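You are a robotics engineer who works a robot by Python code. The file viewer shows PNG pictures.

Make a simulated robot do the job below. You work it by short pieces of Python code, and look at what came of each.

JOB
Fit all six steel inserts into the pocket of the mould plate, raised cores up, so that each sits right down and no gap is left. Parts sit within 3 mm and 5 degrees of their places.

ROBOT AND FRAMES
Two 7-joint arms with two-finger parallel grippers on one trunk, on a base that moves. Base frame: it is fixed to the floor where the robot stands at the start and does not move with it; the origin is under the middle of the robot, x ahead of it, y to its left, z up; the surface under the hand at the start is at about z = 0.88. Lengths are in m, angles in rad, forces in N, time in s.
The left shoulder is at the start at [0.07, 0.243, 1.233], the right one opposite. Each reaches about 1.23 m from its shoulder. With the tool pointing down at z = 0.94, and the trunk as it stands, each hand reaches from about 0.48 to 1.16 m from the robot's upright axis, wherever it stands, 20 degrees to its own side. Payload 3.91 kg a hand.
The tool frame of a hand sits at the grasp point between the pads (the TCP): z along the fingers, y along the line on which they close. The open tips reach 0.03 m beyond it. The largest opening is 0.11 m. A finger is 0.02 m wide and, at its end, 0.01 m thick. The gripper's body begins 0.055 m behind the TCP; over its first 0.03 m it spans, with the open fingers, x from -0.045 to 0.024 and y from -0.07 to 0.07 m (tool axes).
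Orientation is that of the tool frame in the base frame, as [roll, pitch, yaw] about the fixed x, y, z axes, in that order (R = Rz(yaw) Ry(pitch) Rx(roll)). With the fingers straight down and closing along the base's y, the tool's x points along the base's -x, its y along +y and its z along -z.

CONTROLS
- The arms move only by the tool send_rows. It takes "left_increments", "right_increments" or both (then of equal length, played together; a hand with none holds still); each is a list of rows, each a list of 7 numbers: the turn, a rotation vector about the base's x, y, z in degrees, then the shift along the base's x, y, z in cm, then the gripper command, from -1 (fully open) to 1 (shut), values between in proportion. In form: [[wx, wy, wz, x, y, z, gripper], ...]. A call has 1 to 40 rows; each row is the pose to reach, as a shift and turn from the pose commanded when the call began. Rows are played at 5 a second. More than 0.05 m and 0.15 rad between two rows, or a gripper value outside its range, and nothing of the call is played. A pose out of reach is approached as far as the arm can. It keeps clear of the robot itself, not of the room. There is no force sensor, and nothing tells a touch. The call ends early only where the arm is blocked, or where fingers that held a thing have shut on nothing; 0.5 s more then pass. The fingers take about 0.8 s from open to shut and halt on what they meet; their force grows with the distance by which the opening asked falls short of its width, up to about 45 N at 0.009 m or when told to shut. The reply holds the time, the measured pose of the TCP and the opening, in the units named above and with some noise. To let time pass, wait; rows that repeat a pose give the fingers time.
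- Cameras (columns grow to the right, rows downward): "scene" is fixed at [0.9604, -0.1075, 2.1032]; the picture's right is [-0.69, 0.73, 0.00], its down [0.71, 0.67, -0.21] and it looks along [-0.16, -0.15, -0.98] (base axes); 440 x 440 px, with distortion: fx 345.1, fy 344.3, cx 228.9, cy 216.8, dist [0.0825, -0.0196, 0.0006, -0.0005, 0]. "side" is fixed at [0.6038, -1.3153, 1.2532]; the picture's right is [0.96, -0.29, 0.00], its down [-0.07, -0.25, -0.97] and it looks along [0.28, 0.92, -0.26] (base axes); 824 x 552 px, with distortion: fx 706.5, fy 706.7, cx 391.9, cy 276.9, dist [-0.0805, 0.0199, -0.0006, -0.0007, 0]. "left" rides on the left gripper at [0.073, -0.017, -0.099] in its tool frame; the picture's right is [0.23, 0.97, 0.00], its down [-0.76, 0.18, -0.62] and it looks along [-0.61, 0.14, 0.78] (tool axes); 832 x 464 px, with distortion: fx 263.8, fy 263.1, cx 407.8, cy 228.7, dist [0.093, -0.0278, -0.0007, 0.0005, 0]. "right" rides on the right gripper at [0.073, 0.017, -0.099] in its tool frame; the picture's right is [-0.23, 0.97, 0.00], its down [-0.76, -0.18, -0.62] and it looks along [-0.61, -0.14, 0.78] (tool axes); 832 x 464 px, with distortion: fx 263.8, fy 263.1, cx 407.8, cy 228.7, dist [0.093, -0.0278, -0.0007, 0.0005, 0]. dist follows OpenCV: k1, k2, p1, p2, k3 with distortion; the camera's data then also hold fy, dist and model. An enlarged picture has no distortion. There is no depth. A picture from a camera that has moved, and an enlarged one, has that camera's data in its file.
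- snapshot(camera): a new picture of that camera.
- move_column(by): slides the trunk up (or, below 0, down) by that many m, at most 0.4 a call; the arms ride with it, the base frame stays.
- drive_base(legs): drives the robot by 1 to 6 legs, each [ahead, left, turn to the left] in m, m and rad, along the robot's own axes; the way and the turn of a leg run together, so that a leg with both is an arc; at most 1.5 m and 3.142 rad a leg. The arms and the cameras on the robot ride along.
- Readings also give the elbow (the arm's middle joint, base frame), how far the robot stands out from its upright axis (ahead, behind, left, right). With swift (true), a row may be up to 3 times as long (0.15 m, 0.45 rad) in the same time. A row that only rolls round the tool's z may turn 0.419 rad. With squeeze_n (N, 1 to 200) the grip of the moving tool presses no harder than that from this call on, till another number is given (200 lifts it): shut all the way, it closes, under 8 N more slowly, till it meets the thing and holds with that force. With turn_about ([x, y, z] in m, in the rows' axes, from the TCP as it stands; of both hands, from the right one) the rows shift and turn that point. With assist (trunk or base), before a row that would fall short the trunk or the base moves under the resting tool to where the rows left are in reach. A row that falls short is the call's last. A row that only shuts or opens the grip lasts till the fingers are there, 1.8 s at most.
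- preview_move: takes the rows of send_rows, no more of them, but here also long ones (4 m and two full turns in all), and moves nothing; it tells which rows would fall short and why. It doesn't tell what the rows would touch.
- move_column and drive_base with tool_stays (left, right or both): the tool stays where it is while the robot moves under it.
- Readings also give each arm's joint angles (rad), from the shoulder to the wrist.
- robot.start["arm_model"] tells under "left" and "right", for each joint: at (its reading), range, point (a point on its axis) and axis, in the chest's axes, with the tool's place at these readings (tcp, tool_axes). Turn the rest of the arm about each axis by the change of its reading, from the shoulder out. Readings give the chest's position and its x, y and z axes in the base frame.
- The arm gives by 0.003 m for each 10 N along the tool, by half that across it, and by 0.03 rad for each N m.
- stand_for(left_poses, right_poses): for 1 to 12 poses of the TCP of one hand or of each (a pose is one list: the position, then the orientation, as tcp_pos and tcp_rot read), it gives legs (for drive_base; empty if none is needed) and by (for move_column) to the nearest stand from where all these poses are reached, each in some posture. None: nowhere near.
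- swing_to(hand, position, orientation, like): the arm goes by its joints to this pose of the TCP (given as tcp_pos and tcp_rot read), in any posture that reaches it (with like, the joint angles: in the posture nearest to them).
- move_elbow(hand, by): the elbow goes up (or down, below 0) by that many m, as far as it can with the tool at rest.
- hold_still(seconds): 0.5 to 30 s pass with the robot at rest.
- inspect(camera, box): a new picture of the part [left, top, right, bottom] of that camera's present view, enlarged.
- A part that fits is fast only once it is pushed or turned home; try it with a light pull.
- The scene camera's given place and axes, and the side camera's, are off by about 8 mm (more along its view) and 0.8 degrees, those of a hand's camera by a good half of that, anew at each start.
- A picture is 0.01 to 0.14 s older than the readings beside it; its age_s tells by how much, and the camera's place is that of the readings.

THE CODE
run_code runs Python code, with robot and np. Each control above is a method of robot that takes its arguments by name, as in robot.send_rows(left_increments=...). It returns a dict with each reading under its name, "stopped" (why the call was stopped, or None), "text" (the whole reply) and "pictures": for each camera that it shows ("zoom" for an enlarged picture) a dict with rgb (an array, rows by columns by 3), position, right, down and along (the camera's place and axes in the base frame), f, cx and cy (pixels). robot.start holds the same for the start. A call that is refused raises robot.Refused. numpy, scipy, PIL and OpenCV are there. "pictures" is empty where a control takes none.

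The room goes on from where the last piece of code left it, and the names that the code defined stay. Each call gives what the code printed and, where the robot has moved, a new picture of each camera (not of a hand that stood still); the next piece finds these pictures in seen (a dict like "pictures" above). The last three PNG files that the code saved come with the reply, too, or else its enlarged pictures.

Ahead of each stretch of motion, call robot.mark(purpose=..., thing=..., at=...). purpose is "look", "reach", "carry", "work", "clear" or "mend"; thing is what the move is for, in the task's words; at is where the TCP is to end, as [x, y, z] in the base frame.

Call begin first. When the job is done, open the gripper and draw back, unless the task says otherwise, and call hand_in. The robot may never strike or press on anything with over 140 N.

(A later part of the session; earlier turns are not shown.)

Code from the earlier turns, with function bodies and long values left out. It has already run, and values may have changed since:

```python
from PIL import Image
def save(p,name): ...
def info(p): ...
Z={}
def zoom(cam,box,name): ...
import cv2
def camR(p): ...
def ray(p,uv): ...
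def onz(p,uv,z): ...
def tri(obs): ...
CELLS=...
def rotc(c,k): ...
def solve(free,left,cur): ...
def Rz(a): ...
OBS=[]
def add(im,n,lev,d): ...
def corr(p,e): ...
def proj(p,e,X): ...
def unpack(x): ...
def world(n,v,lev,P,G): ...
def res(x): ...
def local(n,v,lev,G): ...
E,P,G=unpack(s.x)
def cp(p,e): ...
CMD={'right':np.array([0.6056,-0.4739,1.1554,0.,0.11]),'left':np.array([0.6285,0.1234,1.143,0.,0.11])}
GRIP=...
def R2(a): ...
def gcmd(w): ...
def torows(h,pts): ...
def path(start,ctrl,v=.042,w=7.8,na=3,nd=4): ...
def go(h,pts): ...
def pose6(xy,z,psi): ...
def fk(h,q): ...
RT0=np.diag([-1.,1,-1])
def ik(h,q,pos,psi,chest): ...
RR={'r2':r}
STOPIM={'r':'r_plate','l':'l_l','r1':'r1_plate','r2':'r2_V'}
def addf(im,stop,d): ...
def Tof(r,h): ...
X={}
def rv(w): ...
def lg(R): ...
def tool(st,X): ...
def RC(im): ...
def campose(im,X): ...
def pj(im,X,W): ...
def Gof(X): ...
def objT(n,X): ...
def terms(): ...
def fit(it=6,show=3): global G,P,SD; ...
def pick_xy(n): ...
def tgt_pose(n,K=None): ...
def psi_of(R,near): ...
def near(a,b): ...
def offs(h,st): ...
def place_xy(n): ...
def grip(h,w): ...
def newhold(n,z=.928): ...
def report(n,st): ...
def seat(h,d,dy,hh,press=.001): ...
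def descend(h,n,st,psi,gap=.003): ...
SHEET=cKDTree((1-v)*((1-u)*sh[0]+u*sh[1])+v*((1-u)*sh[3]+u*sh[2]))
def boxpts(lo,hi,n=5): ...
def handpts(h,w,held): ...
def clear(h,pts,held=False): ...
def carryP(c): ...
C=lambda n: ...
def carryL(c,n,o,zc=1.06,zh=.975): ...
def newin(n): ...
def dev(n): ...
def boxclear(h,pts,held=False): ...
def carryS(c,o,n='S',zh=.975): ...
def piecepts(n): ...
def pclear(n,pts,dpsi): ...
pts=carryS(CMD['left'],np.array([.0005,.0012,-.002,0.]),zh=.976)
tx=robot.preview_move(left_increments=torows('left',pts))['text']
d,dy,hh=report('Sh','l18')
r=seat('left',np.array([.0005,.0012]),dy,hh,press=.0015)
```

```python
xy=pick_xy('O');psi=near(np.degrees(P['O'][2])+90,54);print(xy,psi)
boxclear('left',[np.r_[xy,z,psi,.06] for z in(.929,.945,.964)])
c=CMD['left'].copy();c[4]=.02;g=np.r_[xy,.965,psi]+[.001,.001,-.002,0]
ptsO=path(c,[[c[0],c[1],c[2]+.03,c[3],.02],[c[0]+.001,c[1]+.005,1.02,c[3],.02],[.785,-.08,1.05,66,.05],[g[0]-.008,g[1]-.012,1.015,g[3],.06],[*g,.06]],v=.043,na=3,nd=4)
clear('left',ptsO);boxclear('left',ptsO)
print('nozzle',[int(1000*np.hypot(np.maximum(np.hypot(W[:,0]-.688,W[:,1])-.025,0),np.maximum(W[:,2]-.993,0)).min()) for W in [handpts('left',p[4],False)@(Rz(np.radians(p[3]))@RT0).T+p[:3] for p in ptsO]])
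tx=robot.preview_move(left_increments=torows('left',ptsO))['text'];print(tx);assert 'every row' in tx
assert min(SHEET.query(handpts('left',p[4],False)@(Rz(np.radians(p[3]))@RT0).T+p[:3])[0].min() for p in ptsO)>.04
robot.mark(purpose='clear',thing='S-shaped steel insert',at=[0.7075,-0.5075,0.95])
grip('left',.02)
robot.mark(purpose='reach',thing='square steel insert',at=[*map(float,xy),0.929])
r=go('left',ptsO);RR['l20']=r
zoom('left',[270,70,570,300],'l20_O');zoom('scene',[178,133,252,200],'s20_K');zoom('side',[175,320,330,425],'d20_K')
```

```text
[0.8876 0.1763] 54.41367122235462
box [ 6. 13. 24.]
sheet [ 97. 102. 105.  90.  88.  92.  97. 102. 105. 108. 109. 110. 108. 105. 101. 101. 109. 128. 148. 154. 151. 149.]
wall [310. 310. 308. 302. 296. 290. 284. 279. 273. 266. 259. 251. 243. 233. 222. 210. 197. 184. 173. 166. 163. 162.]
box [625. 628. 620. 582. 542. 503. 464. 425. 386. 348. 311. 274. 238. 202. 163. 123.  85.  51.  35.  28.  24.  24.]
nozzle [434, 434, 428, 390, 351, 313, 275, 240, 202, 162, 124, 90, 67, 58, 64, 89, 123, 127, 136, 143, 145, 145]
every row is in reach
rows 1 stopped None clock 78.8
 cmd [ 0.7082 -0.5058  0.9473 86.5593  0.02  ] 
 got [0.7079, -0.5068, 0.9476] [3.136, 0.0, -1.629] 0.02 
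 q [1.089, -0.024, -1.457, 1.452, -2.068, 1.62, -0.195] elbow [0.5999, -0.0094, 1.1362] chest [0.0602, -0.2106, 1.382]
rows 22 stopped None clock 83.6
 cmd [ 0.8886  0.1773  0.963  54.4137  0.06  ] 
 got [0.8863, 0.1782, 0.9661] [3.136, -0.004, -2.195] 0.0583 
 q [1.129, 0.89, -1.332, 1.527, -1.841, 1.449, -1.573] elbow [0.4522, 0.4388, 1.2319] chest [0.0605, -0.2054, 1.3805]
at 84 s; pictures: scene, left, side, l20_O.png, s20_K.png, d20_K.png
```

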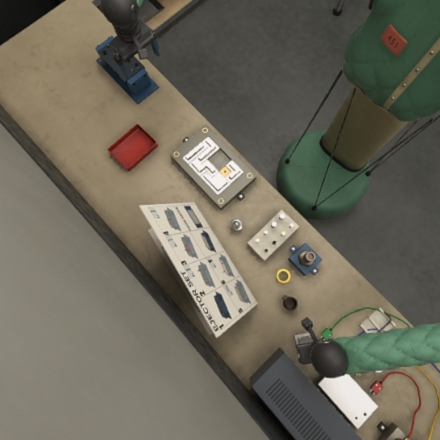

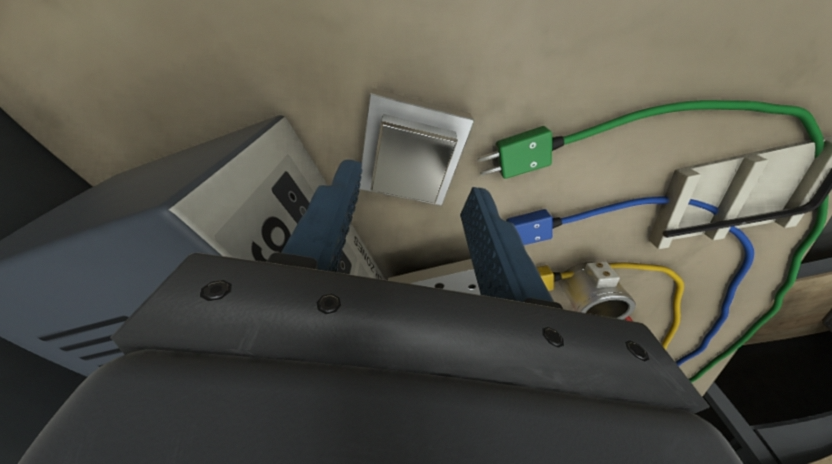

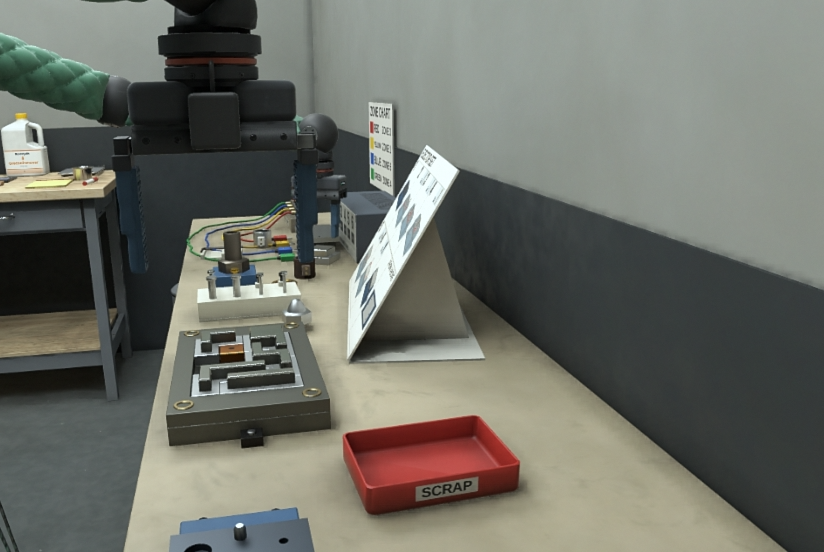

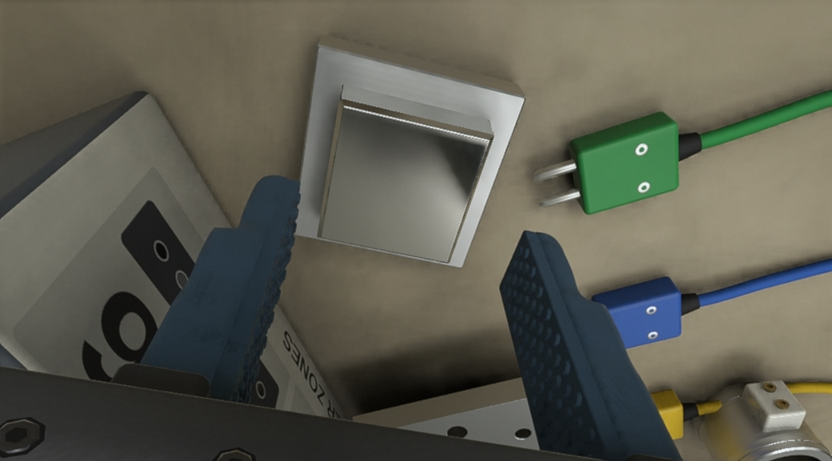

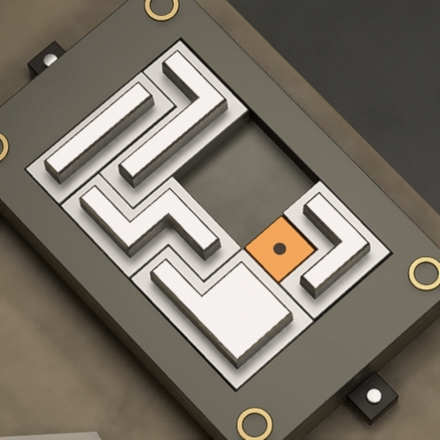

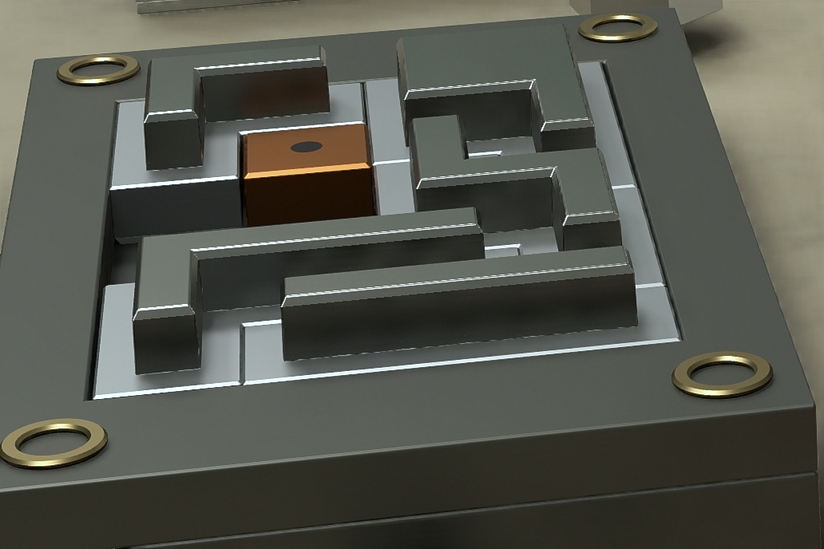

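```python
STOPIM['l20']='l20_O'
OBS[:]=[o for o in OBS if not((o[0]=='d18_S' and o[2]==(1,2) and o[3]=='b') or (o[0]=='l14_L' and o[1]=='Ii' and o[2]==(0,0)))]
add('l20_O','O','bm',{(0,0):(524,98),(2,0):(318,45),(0,2):(462,267)})
add('l20_O','O','ct',{(0,0):(488,142),(2,0):(344,106),(0,2):(448,262),(2,2):(320,237)})
addf('l20_O','l20',{(1,-1,0):(299,181),(1,1,0):(525,231),(-1,1,0):(500,286)})
fit(4)
print(tool('l20',X)[0],pick_xy('O'),np.degrees(P['O'][2]),offs('left','l20'))
# the square goes in unturned relative to its local frame
print(np.degrees(tgt_pose('O')[2]),place_xy('O'))
def carryO(c,o,n='O',zh=.975):
    g=np.r_[place_xy(n),zh,GRIP[n][2]]+o
    return path(c,[[c[0],c[1],c[2]+.04,c[3],0],[c[0]-.008,c[1]-.008,1.02,c[3],0],[.795,-.05,1.06,c[3]+10,0],[g[0]+.004,g[1]+.02,1.025,g[3],0],[g[0],g[1],1.0,g[3],0],[*g,0]],v=.04,w=7.5,na=4,nd=5)
pp=carryO(np.r_[pick_xy('O'),.929,54.4,0],np.zeros(4));clear('left',pp);boxclear('left',pp);pclear('O',pp,-90)
```

```text
rms 0.79 step 8.121539590799943e-06
[0.8866 0.1777 0.9658] [0.8875 0.1764] -35.63171771975921 [ 0.002  -0.0004 -0.0028  0.1092]
-3.4965955380865053 [ 0.6295 -0.4675]
sheet [137. 143. 154. 166. 147. 127. 115. 111. 113. 119. 123. 128. 132. 136. 139. 142. 145. 147. 149. 153. 159. 162. 156. 151. 150.]
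wall [163. 163. 164. 169. 181. 193. 205. 217. 229. 241. 254. 267. 279. 292. 305. 318. 332. 345. 358. 371. 383. 390. 390. 391. 391.]
box [  6.  16.  40.  56.  68.  86. 114. 147. 182. 217. 249. 282. 316. 351. 386. 422. 458. 494. 531. 568. 601. 622. 625. 624. 623.]
[[ 152.  153.  156.  156.  136.  119.  111.  108.  106.  112.  117.  122.  127.  131.  135.  139.  141.  142.  144.  150.  156.  156.  150.  146.  145.]
 [  26.   26.   27.   32.   44.   59.   87.  121.  156.  193.  230.  267.  304.  342.  379.  417.  455.  493.  530.  568.  602.  626.  632.  633.  633.]
 [ 204.  204.  202.  192.  159.  125.   94.   70.   58.   61.   62.   73.   96.  127.  161.  197.  235.  273.  312.  350.  383.  406.  412.  413.  413.]
 [ 885.  900.  924.  955.  973.  983.  990.  996.  999. 1001. 1002. 1001. 1000.  998.  995.  992.  989.  985.  981.  977.  971.  960.  942.  930.  926.]]
at 84 s; pictures: none, as the robot has not moved
```

```python
o=offs('left','l20')+[-.0008,.0003,0,0];c=CMD['left']
g=np.r_[pick_xy('O'),G['zt']+G['hb']+.03+.0036,near(np.degrees(P['O'][2])+90,54)]+o
r=go('left',path(c,[[g[0],g[1],g[2]+.02,g[3],c[4]],[*g,c[4]]],v=.02,na=2,nd=3))
e=np.array(r['left_tcp_pos'])-(g-o)[:3];print(e*1000);assert np.abs(e).max()<.003 and not r['stopped']
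r=grip('left',0.);assert 0.041<r['left_opening']<0.048
robot.mark(purpose='carry',thing='square steel insert',at=[*map(float,place_xy('O')),0.951])
pts=carryO(CMD['left'],np.array([.001,.0012,-.002,0.]),zh=.975);tx=robot.preview_move(left_increments=torows('left',pts))['text'];print(tx);assert 'every row' in tx
r=go('left',pts);RR['l21']=r
zoom('left',[270,80,590,310],'l21_O');zoom('left',[130,0,640,330],'l21_K');zoom('side',[170,305,320,405],'d21_O')
```

```text
rows 5 stopped None clock 85.0
 cmd [ 0.8887  0.1763  0.9266 54.4775  0.06  ] 
 got [0.8861, 0.1772, 0.9278] [3.136, -0.002, -2.192] 0.0583 
 q [1.094, 0.871, -1.344, 1.494, -1.862, 1.403, -1.581] elbow [0.4583, 0.4289, 1.2168] chest [0.0603, -0.2054, 1.3805]
[-1.4306  0.7571 -1.6319]
rows 1 stopped None clock 86.1
 cmd [ 0.8887  0.1763  0.9266 54.4775  0.    ] 
 got [0.8861, 0.1773, 0.9287] [3.136, -0.003, -2.193] 0.0454 
 q [1.096, 0.869, -1.344, 1.492, -1.862, 1.405, -1.581] elbow [0.4593, 0.4299, 1.2176] chest [0.06, -0.2054, 1.3805]
every row is in reach
rows 25 stopped None clock 92.3
 cmd [ 0.6305 -0.4663  0.973  86.5     0.    ] 
 got [0.6299, -0.4672, 0.9734] [3.139, 0.0, -1.636] 0.0454 
 q [1.068, 0.063, -1.466, 1.71, -2.066, 1.693, -0.051] elbow [0.5969, 0.0388, 1.1221] chest [0.061, -0.2099, 1.3815]
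at 92 s; pictures: scene, left, side, l21_O.png, l21_K.png, d21_O.png
```

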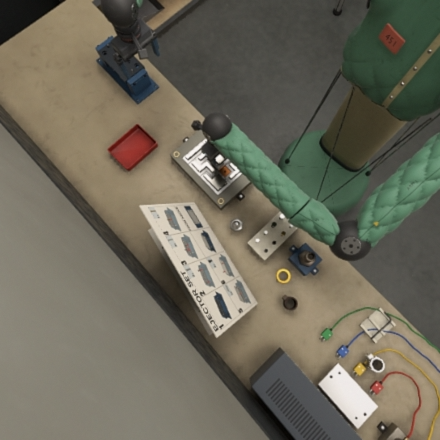

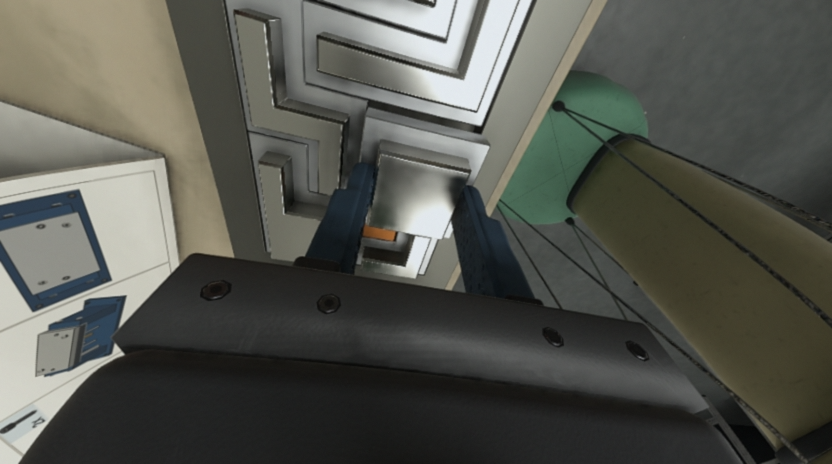

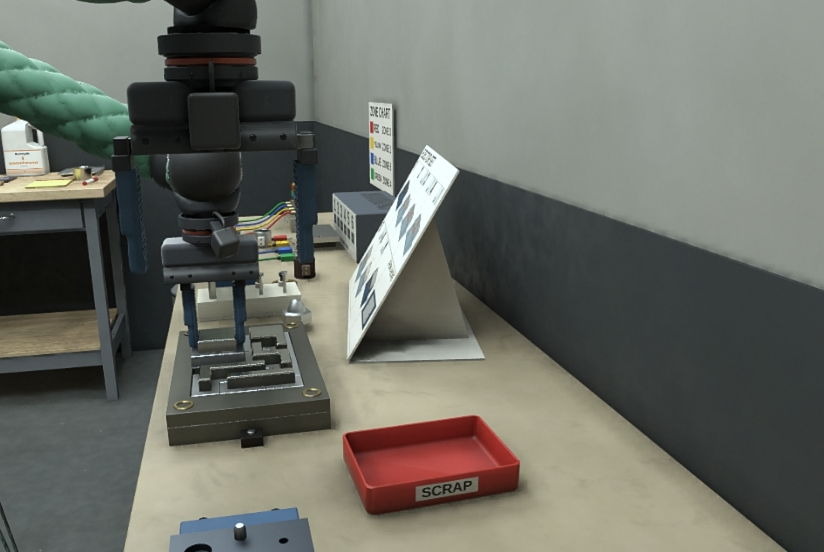

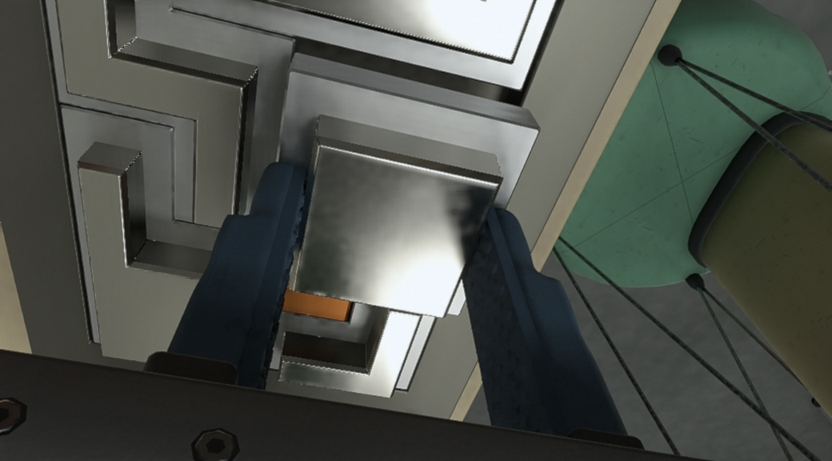

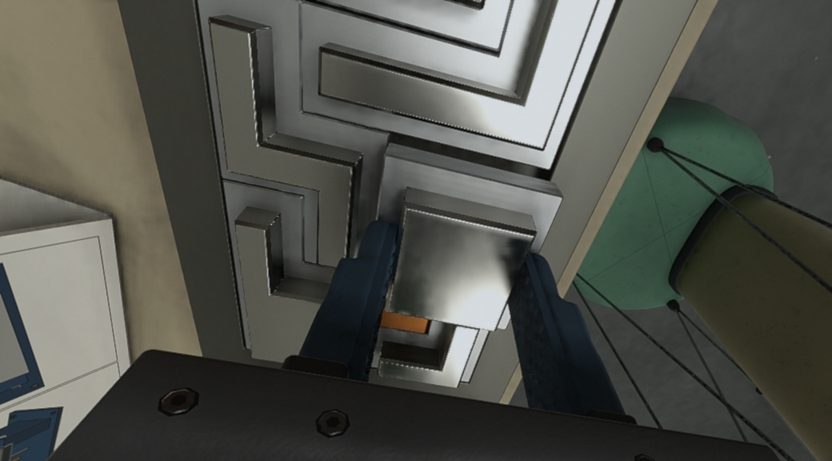

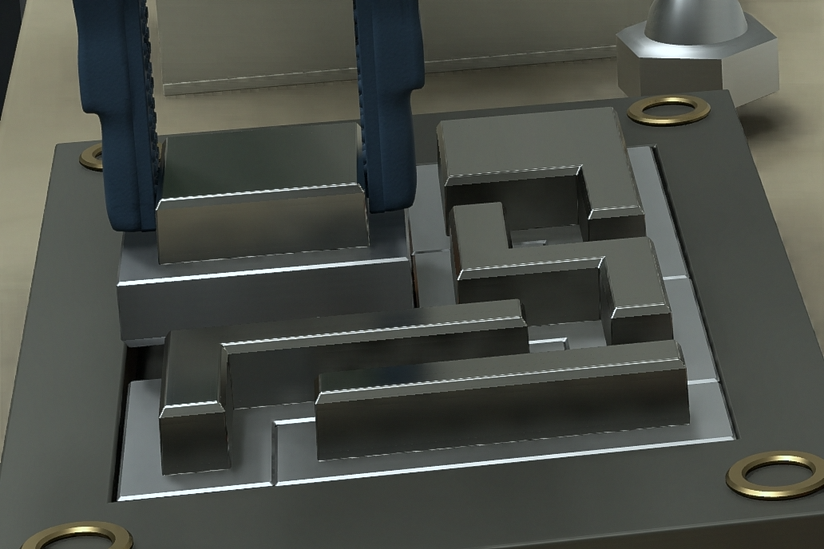

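```python
STOPIM['l21']='l21_O';newhold('Oh',.925);newin('Si')
add('l21_O','Oh','bm',{(0,0):(538,130),(2,0):(289,70),(0,2):(459,315)})
add('l21_O','Oh','ct',{(0,0):(495,186),(2,0):(320,147),(0,2):(442,317),(2,2):(295,290)})
add('l21_O','Li','bm',{(0,0):(520,90),(0,3):(170,9)});add('l21_O','Li','ct',{(0,0):(513,60)})
add('l21_O','Vi','bm',{(0,0):(406,391)});add('l21_O','Vi','ct',{(0,0):(390,396),(1,1):(369,375)})
add('l21_O','Pi','bm',{(3,0):(92,343),(0,1):(171,127),(1,1):(174,220)});add('l21_O','Pi','ct',{(3,0):(103,355),(1,1):(127,267)})
add('l21_O','Si','bm',{(1,2):(294,39),(2,0):(62,101)});add('l21_O','Si','ct',{(1,2):(243,84),(2,0):(68,92),(2,1):(195,119)})
add('l21_K','Li','ct',{(0,3):(321,96),(1,1):(524,105),(1,3):(323,53)});add('l21_K','Ij','bm',{(0,1):(499,52)})
add('d21_O','Oh','b',{(0,0):(117,286),(2,0):(410,261)});add('d21_O','Oh','b0',{(0,0):(121,340)})
add('d21_O','Oh','cb',{(0,0):(160,263),(2,0):(369,246)});add('d21_O','Oh','c',{(0,0):(156,209),(2,0):(366,192)});add('d21_O','Oh','ct',{(0,2):(167,135),(2,2):(356,122)})
add('d21_O','Si','c',{(1,2):(457,280),(0,1):(611,317),(0,0):(671,312)})
add('d21_O','K','r',{(4,6):(669,109.5)})
fit(5);d,dy,hh=report('Oh','l21');dev('Oh')
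for n in('Ij','Vi','Pi','Li','Si'): dev(n)
```

```text
rms 0.8 step 8.252628203084102e-06
 big ('stop', 'r8') [ 3.  -0.1 -0.2 -1.  -0.1  0.  -1.8 -1.8  0.2 -0.1  0.9 -0.6]
Oh bottom [ 0.6294 -0.4662  0.9245] need dxy mm [ 0.1429 -1.226 ] dyaw 0.15 tilt deg [0.1489 0.2444] above floor mm 22.5 sd [0.2 0.3 3.3 0.6 4.4 3.8]
 offs [ 0.0009  0.0008 -0.0004  0.2633] K [ 0.5918 -0.5612 -0.0611]
Oh off mm [-0.22  1.21] deg -0.15 z mm 22.52 tilt [0.15 0.24]
Ij off mm [ 0.11 -0.32] deg -0.1 z mm -0.03 tilt [ 0.01 -0.03]
Vi off mm [-0.45 -0.46] deg 0.2 z mm -0.05 tilt [ 0.05 -0.  ]
Pi off mm [-0.41 -0.07] deg 0.21 z mm 0.1 tilt [ 0.03 -0.  ]
Li off mm [0.56 0.26] deg 0.19 z mm -0.1 tilt [ 0.08 -0.01]
Si off mm [-0.03 -0.15] deg 0.43 z mm 0.19 tilt [0.01 0.03]
at 92 s; pictures: none, as the robot has not moved
```

```python
r=seat('left',np.array([-.0002,-.0016]),dy+.1,hh,press=.002);RR['l22']=r
zoom('left',[270,80,590,310],'l22_O');zoom('side',[170,305,320,405],'d22_O')
```

```text
rows 7 stopped None clock 93.9
 cmd [ 0.6303 -0.4679  0.9485 86.7509  0.    ] 
 got [0.6285, -0.4688, 0.9511] [-3.141, 0.002, -1.63] 0.0454 
 q [1.052, 0.061, -1.487, 1.689, -2.087, 1.667, -0.051] elbow [0.5918, 0.0374, 1.1156] chest [0.0614, -0.2098, 1.3815]
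at 94 s; pictures: scene, left, side, l22_O.png, d22_O.png
```

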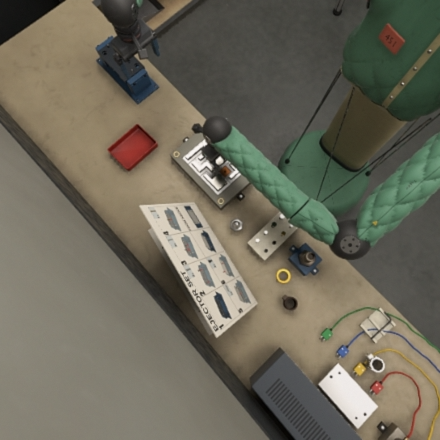

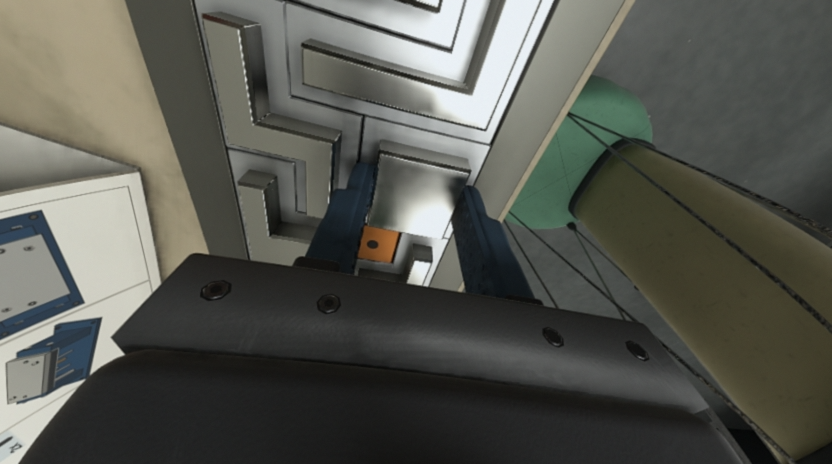

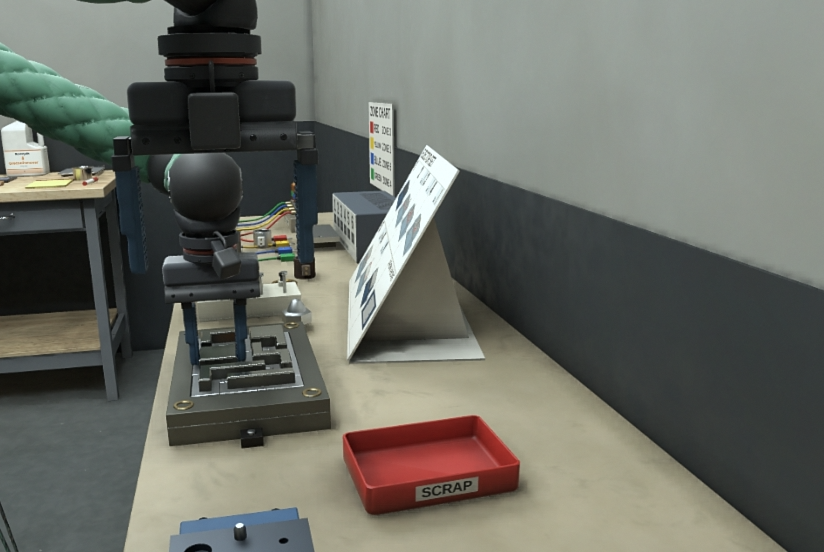

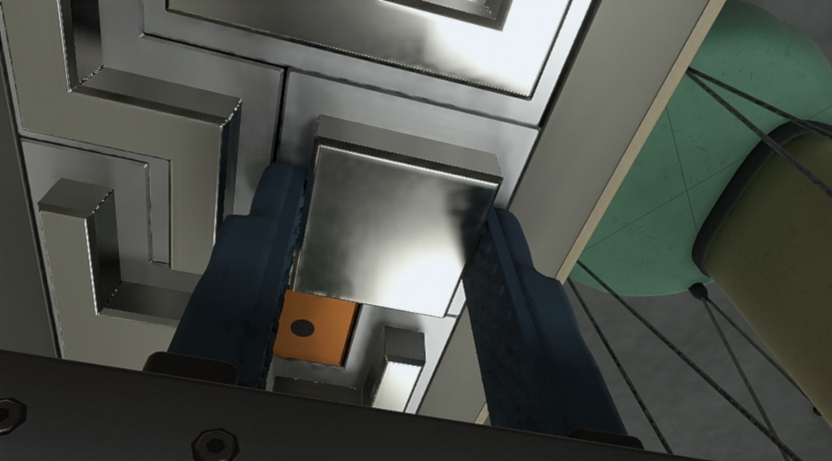

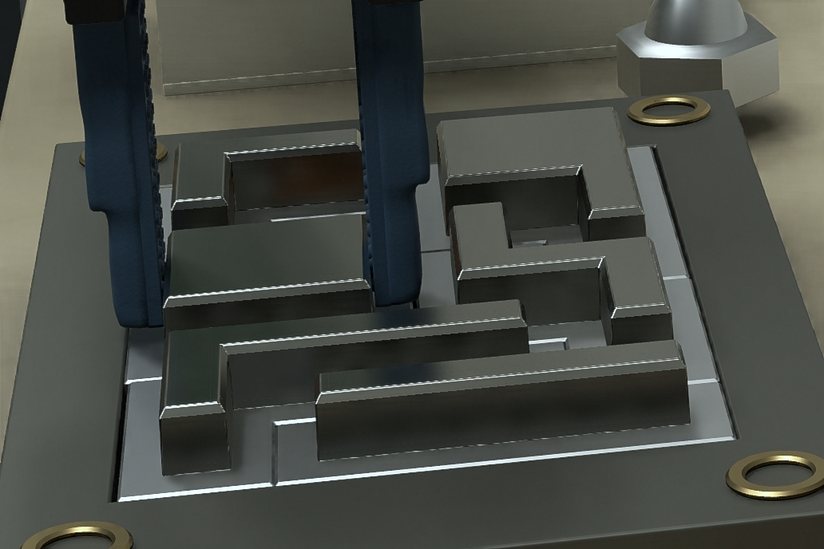

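```python
robot.mark(purpose='clear',thing='square steel insert',at=[0.62,-0.27,1.14])
grip('left',.052)
c=CMD['left']
pts=path(c,[[c[0],c[1],c[2]+.03,c[3],.052],[c[0],c[1]+.003,1.04,c[3],.052],[.62,-.27,1.14,c[3],.11]],v=.043,na=3,nd=3)
tx=robot.preview_move(left_increments=torows('left',pts))['text'];print(tx);assert 'every row' in tx
r=go('left',pts);RR['l23']=r
zoom('scene',[174,127,254,207],'s23_K');zoom('side',[175,318,320,412],'d23_K')
a=np.asarray(robot.start['pictures']['scene']['rgb']);b=np.asarray(robot.snapshot(camera='scene')['pictures']['scene']['rgb'])
Image.fromarray(cv2.resize(np.hstack([a,b]).astype(np.uint8),None,fx=1.6,fy=1.6,interpolation=cv2.INTER_CUBIC)).save('before_after.png')
```

```text
rows 1 stopped None clock 94.8
 cmd [ 0.6303 -0.4679  0.9485 86.7509  0.052 ] 
 got [0.6291, -0.4692, 0.9502] [3.14, 0.002, -1.63] 0.0521 
 q [1.051, 0.059, -1.489, 1.686, -2.087, 1.667, -0.052] elbow [0.5902, 0.0356, 1.1154] chest [0.0605, -0.2097, 1.3815]
every row is in reach
rows 10 stopped None clock 97.2
 cmd [ 0.62   -0.27    1.14   86.7509  0.11  ] 
 got [0.619, -0.2685, 1.1415] [3.137, -0.002, -1.63] 0.1084 
 q [1.316, 0.426, -1.405, 2.112, -1.744, 1.733, 0.021] elbow [0.6113, 0.2314, 1.2589] chest [0.0607, -0.2075, 1.382]
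at 97 s; pictures: scene, left, side, s23_K.png, d23_K.png, before_after.png
```

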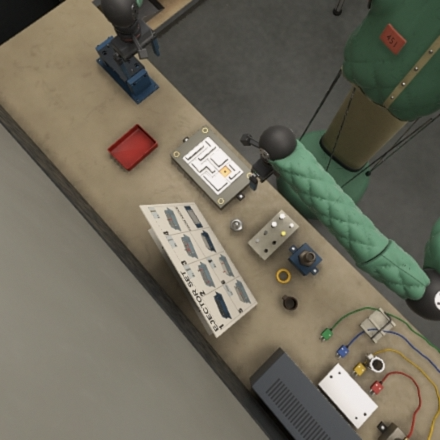

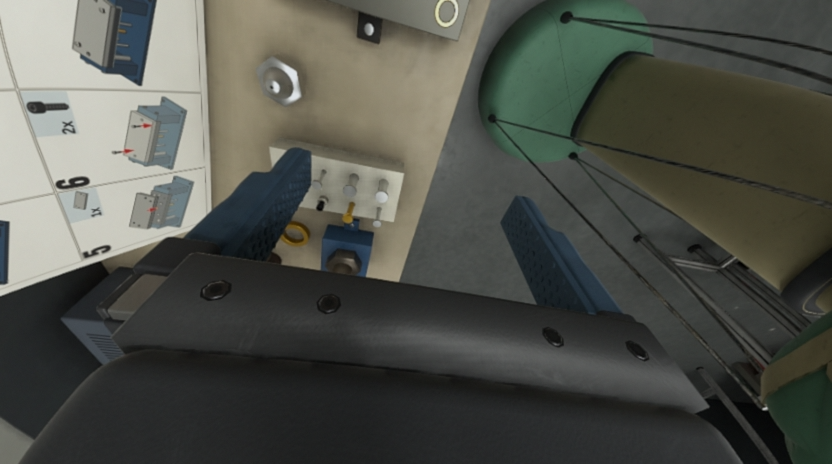

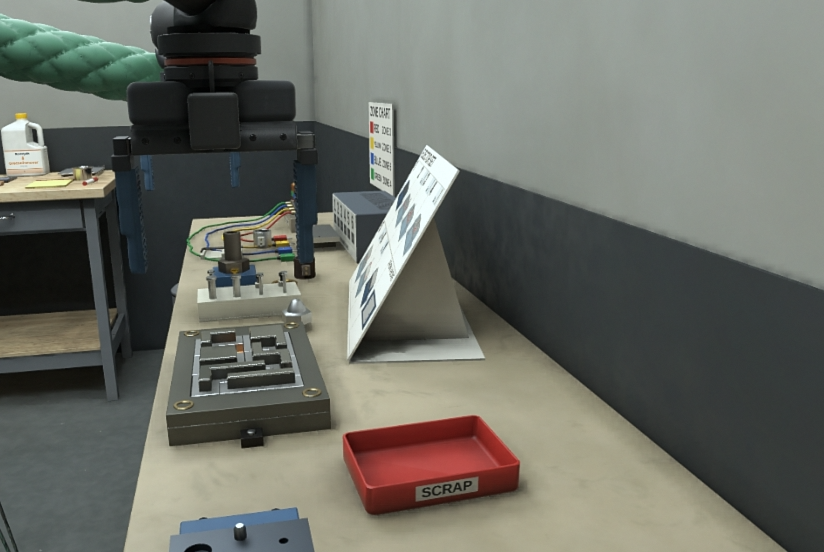

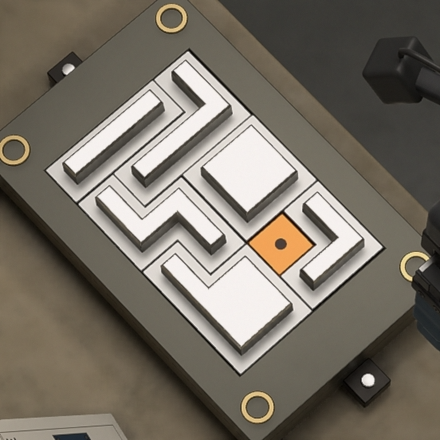

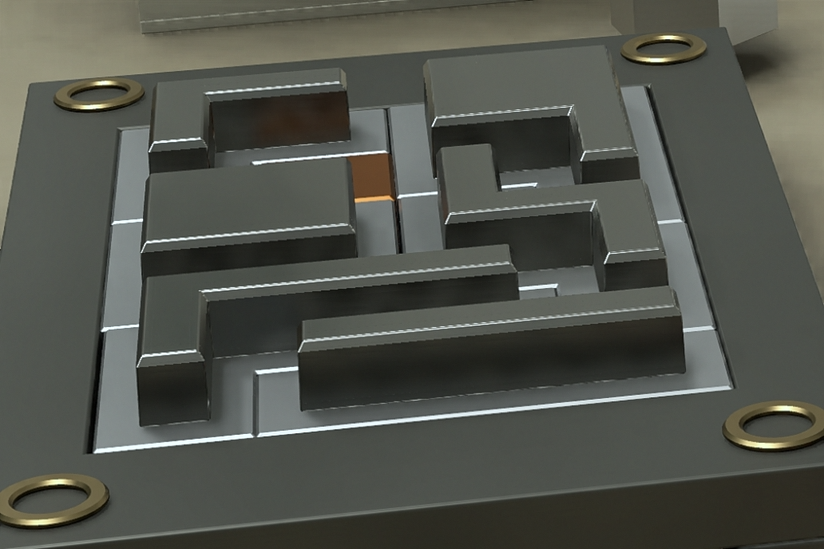

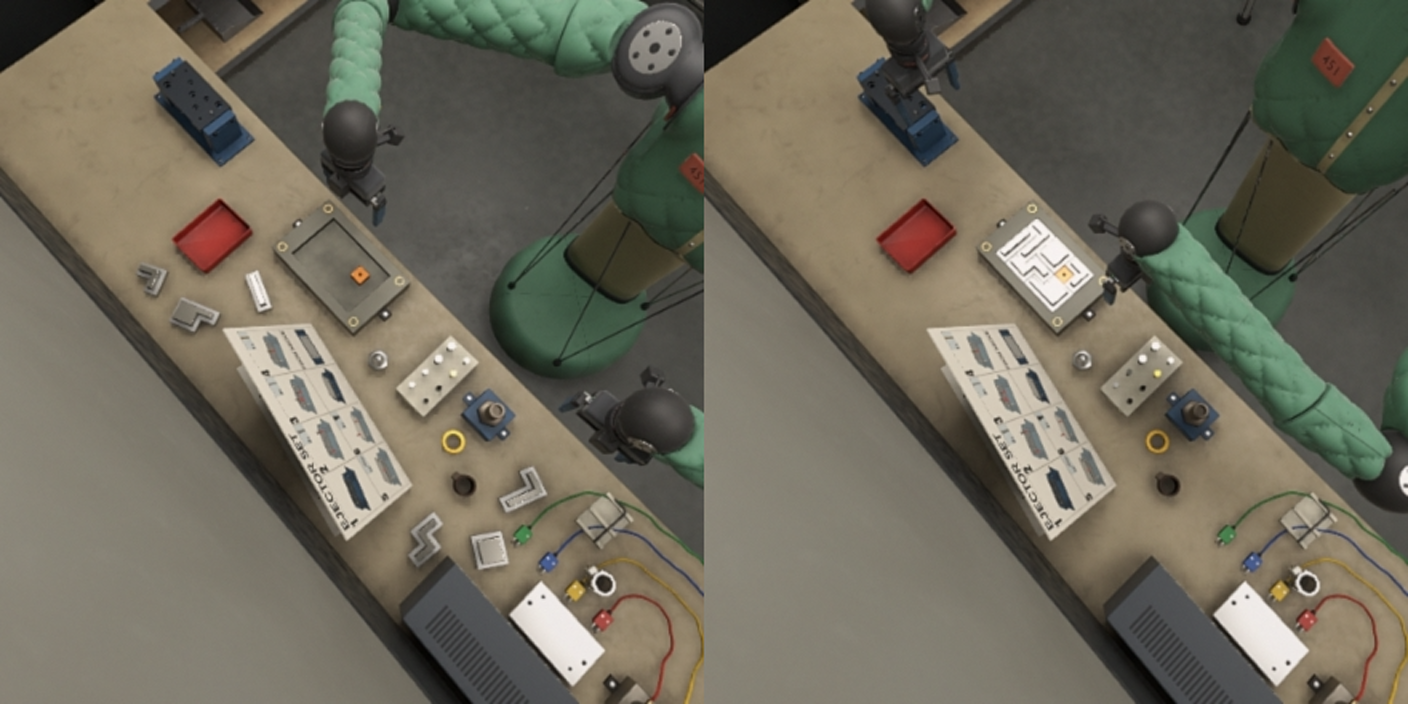

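```python
def outline(n):
    cs=set(CELLS[n]);E_={}
    for i,j in cs:
        if (i,j-1) not in cs:E_[(i,j)]=(i+1,j)
        if (i+1,j) not in cs:E_[(i+1,j)]=(i+1,j+1)
        if (i,j+1) not in cs:E_[(i+1,j+1)]=(i,j+1)
        if (i-1,j) not in cs:E_[(i,j+1)]=(i,j)
    v=[min(E_)]
    while E_[v[-1]]!=v[0]: v.append(E_[v[-1]])
    return v
for im,sc in(('s23_K',2.5),('d23_K',1.5)):
    a=cv2.resize(np.asarray(Z[im]['rgb']).astype(np.uint8),None,fx=sc,fy=sc,interpolation=cv2.INTER_CUBIC)
    for n in 'VPISOL':
        t=tgt_pose(n);W=np.array([local(n,v,'ct',G) for v in outline(n)])@Rz(t[2]).T+[t[0],t[1],G['zp']-G['dp']]
        cv2.polylines(a,[(pj(im,X,W)*sc*16).round().astype(np.int32)],True,(255,0,0),1,cv2.LINE_AA,4)
    Image.fromarray(a).save('ov_'+im+'.png')
    c=np.r_[place_xy('O'),.93];print(im,'px per mm x,y,z',[np.linalg.norm(pj(im,X,c+e*.001)-pj(im,X,c)).round(2)*sc for e in np.eye(3)])
```

```text
s23_K px per mm x,y,z [np.float64(3.725), np.float64(3.7), np.float64(1.4749999999999999)]
d23_K px per mm x,y,z [np.float64(6.9750000000000005), np.float64(2.37), np.float64(6.36)]
at 97 s; pictures: ov_s23_K.png, ov_d23_K.png
```

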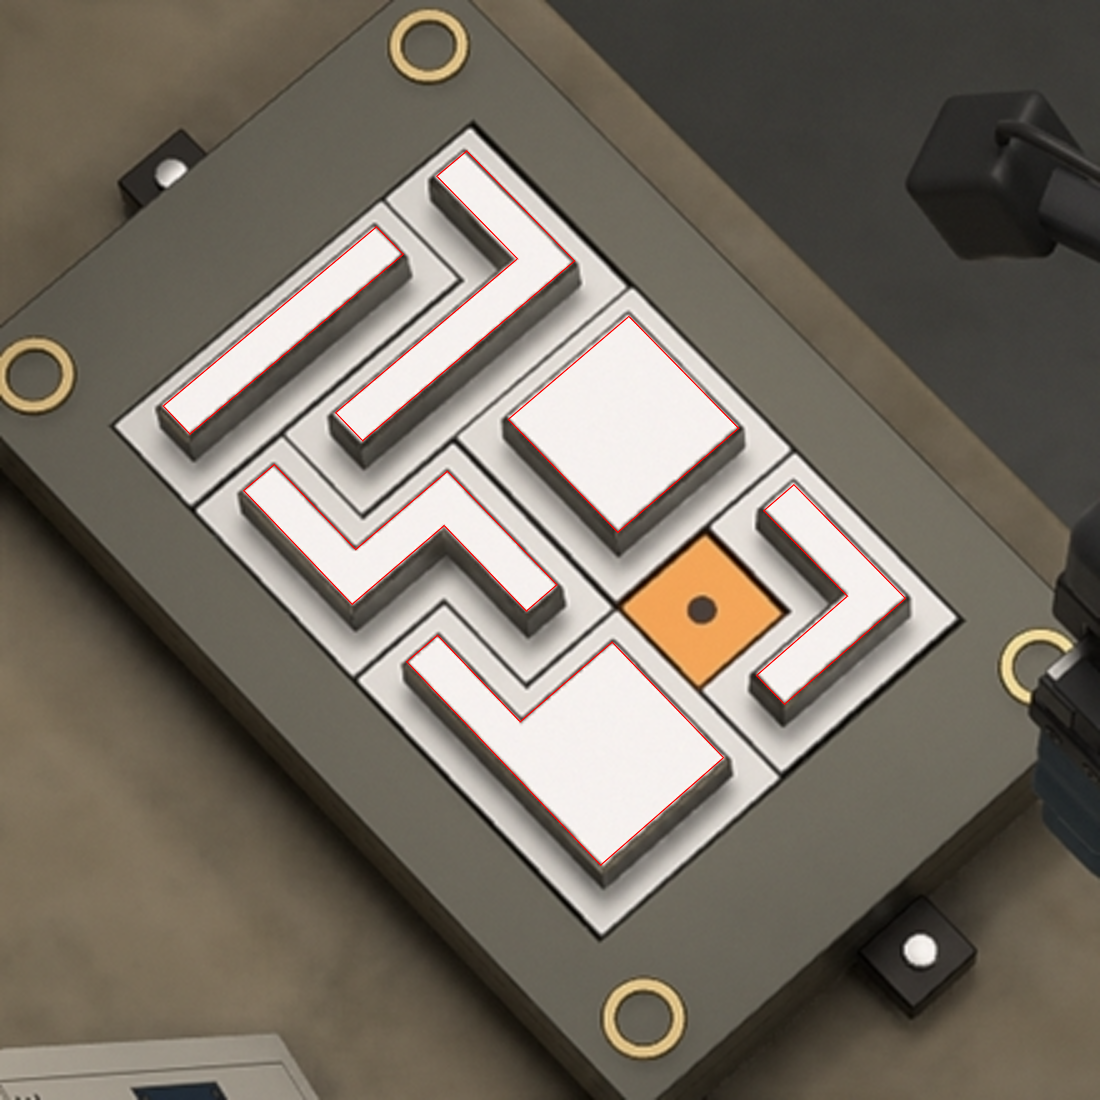

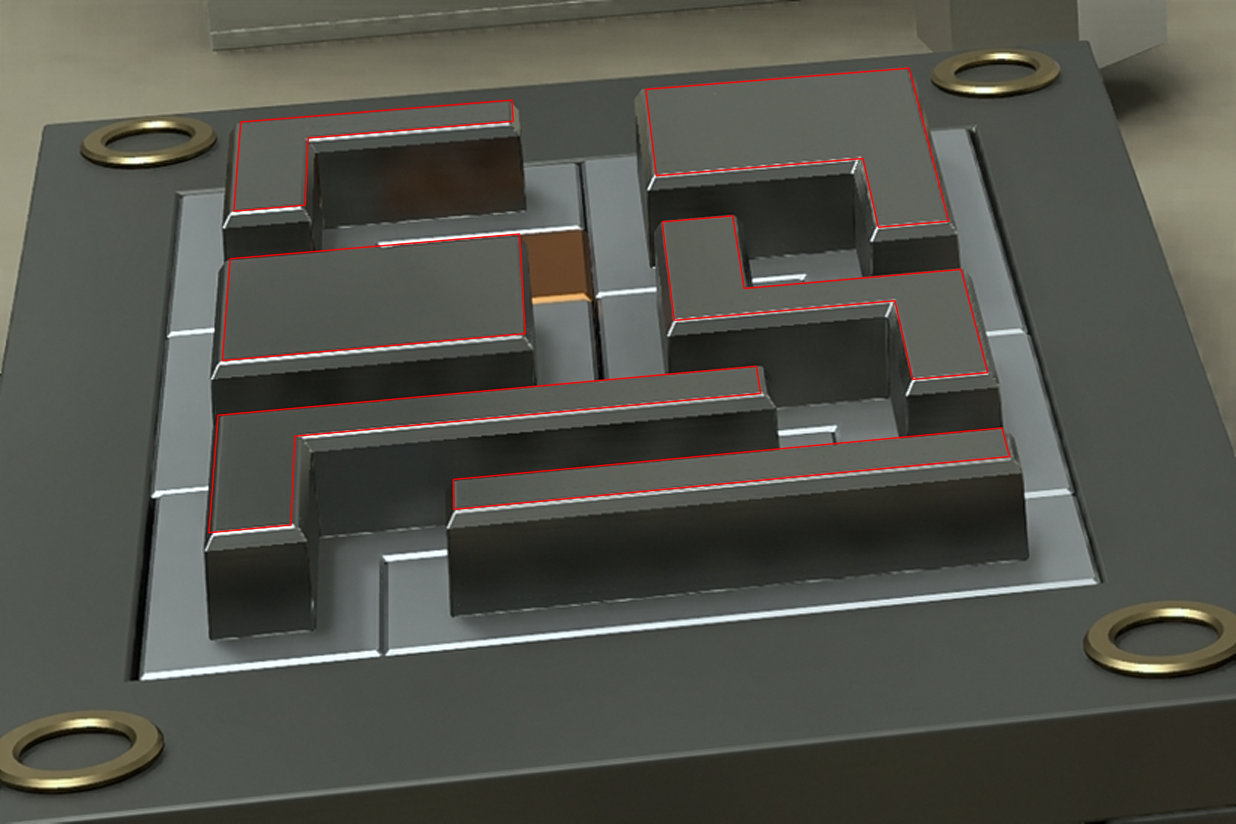

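Request:
hand_in()

```text
Handed in.
```

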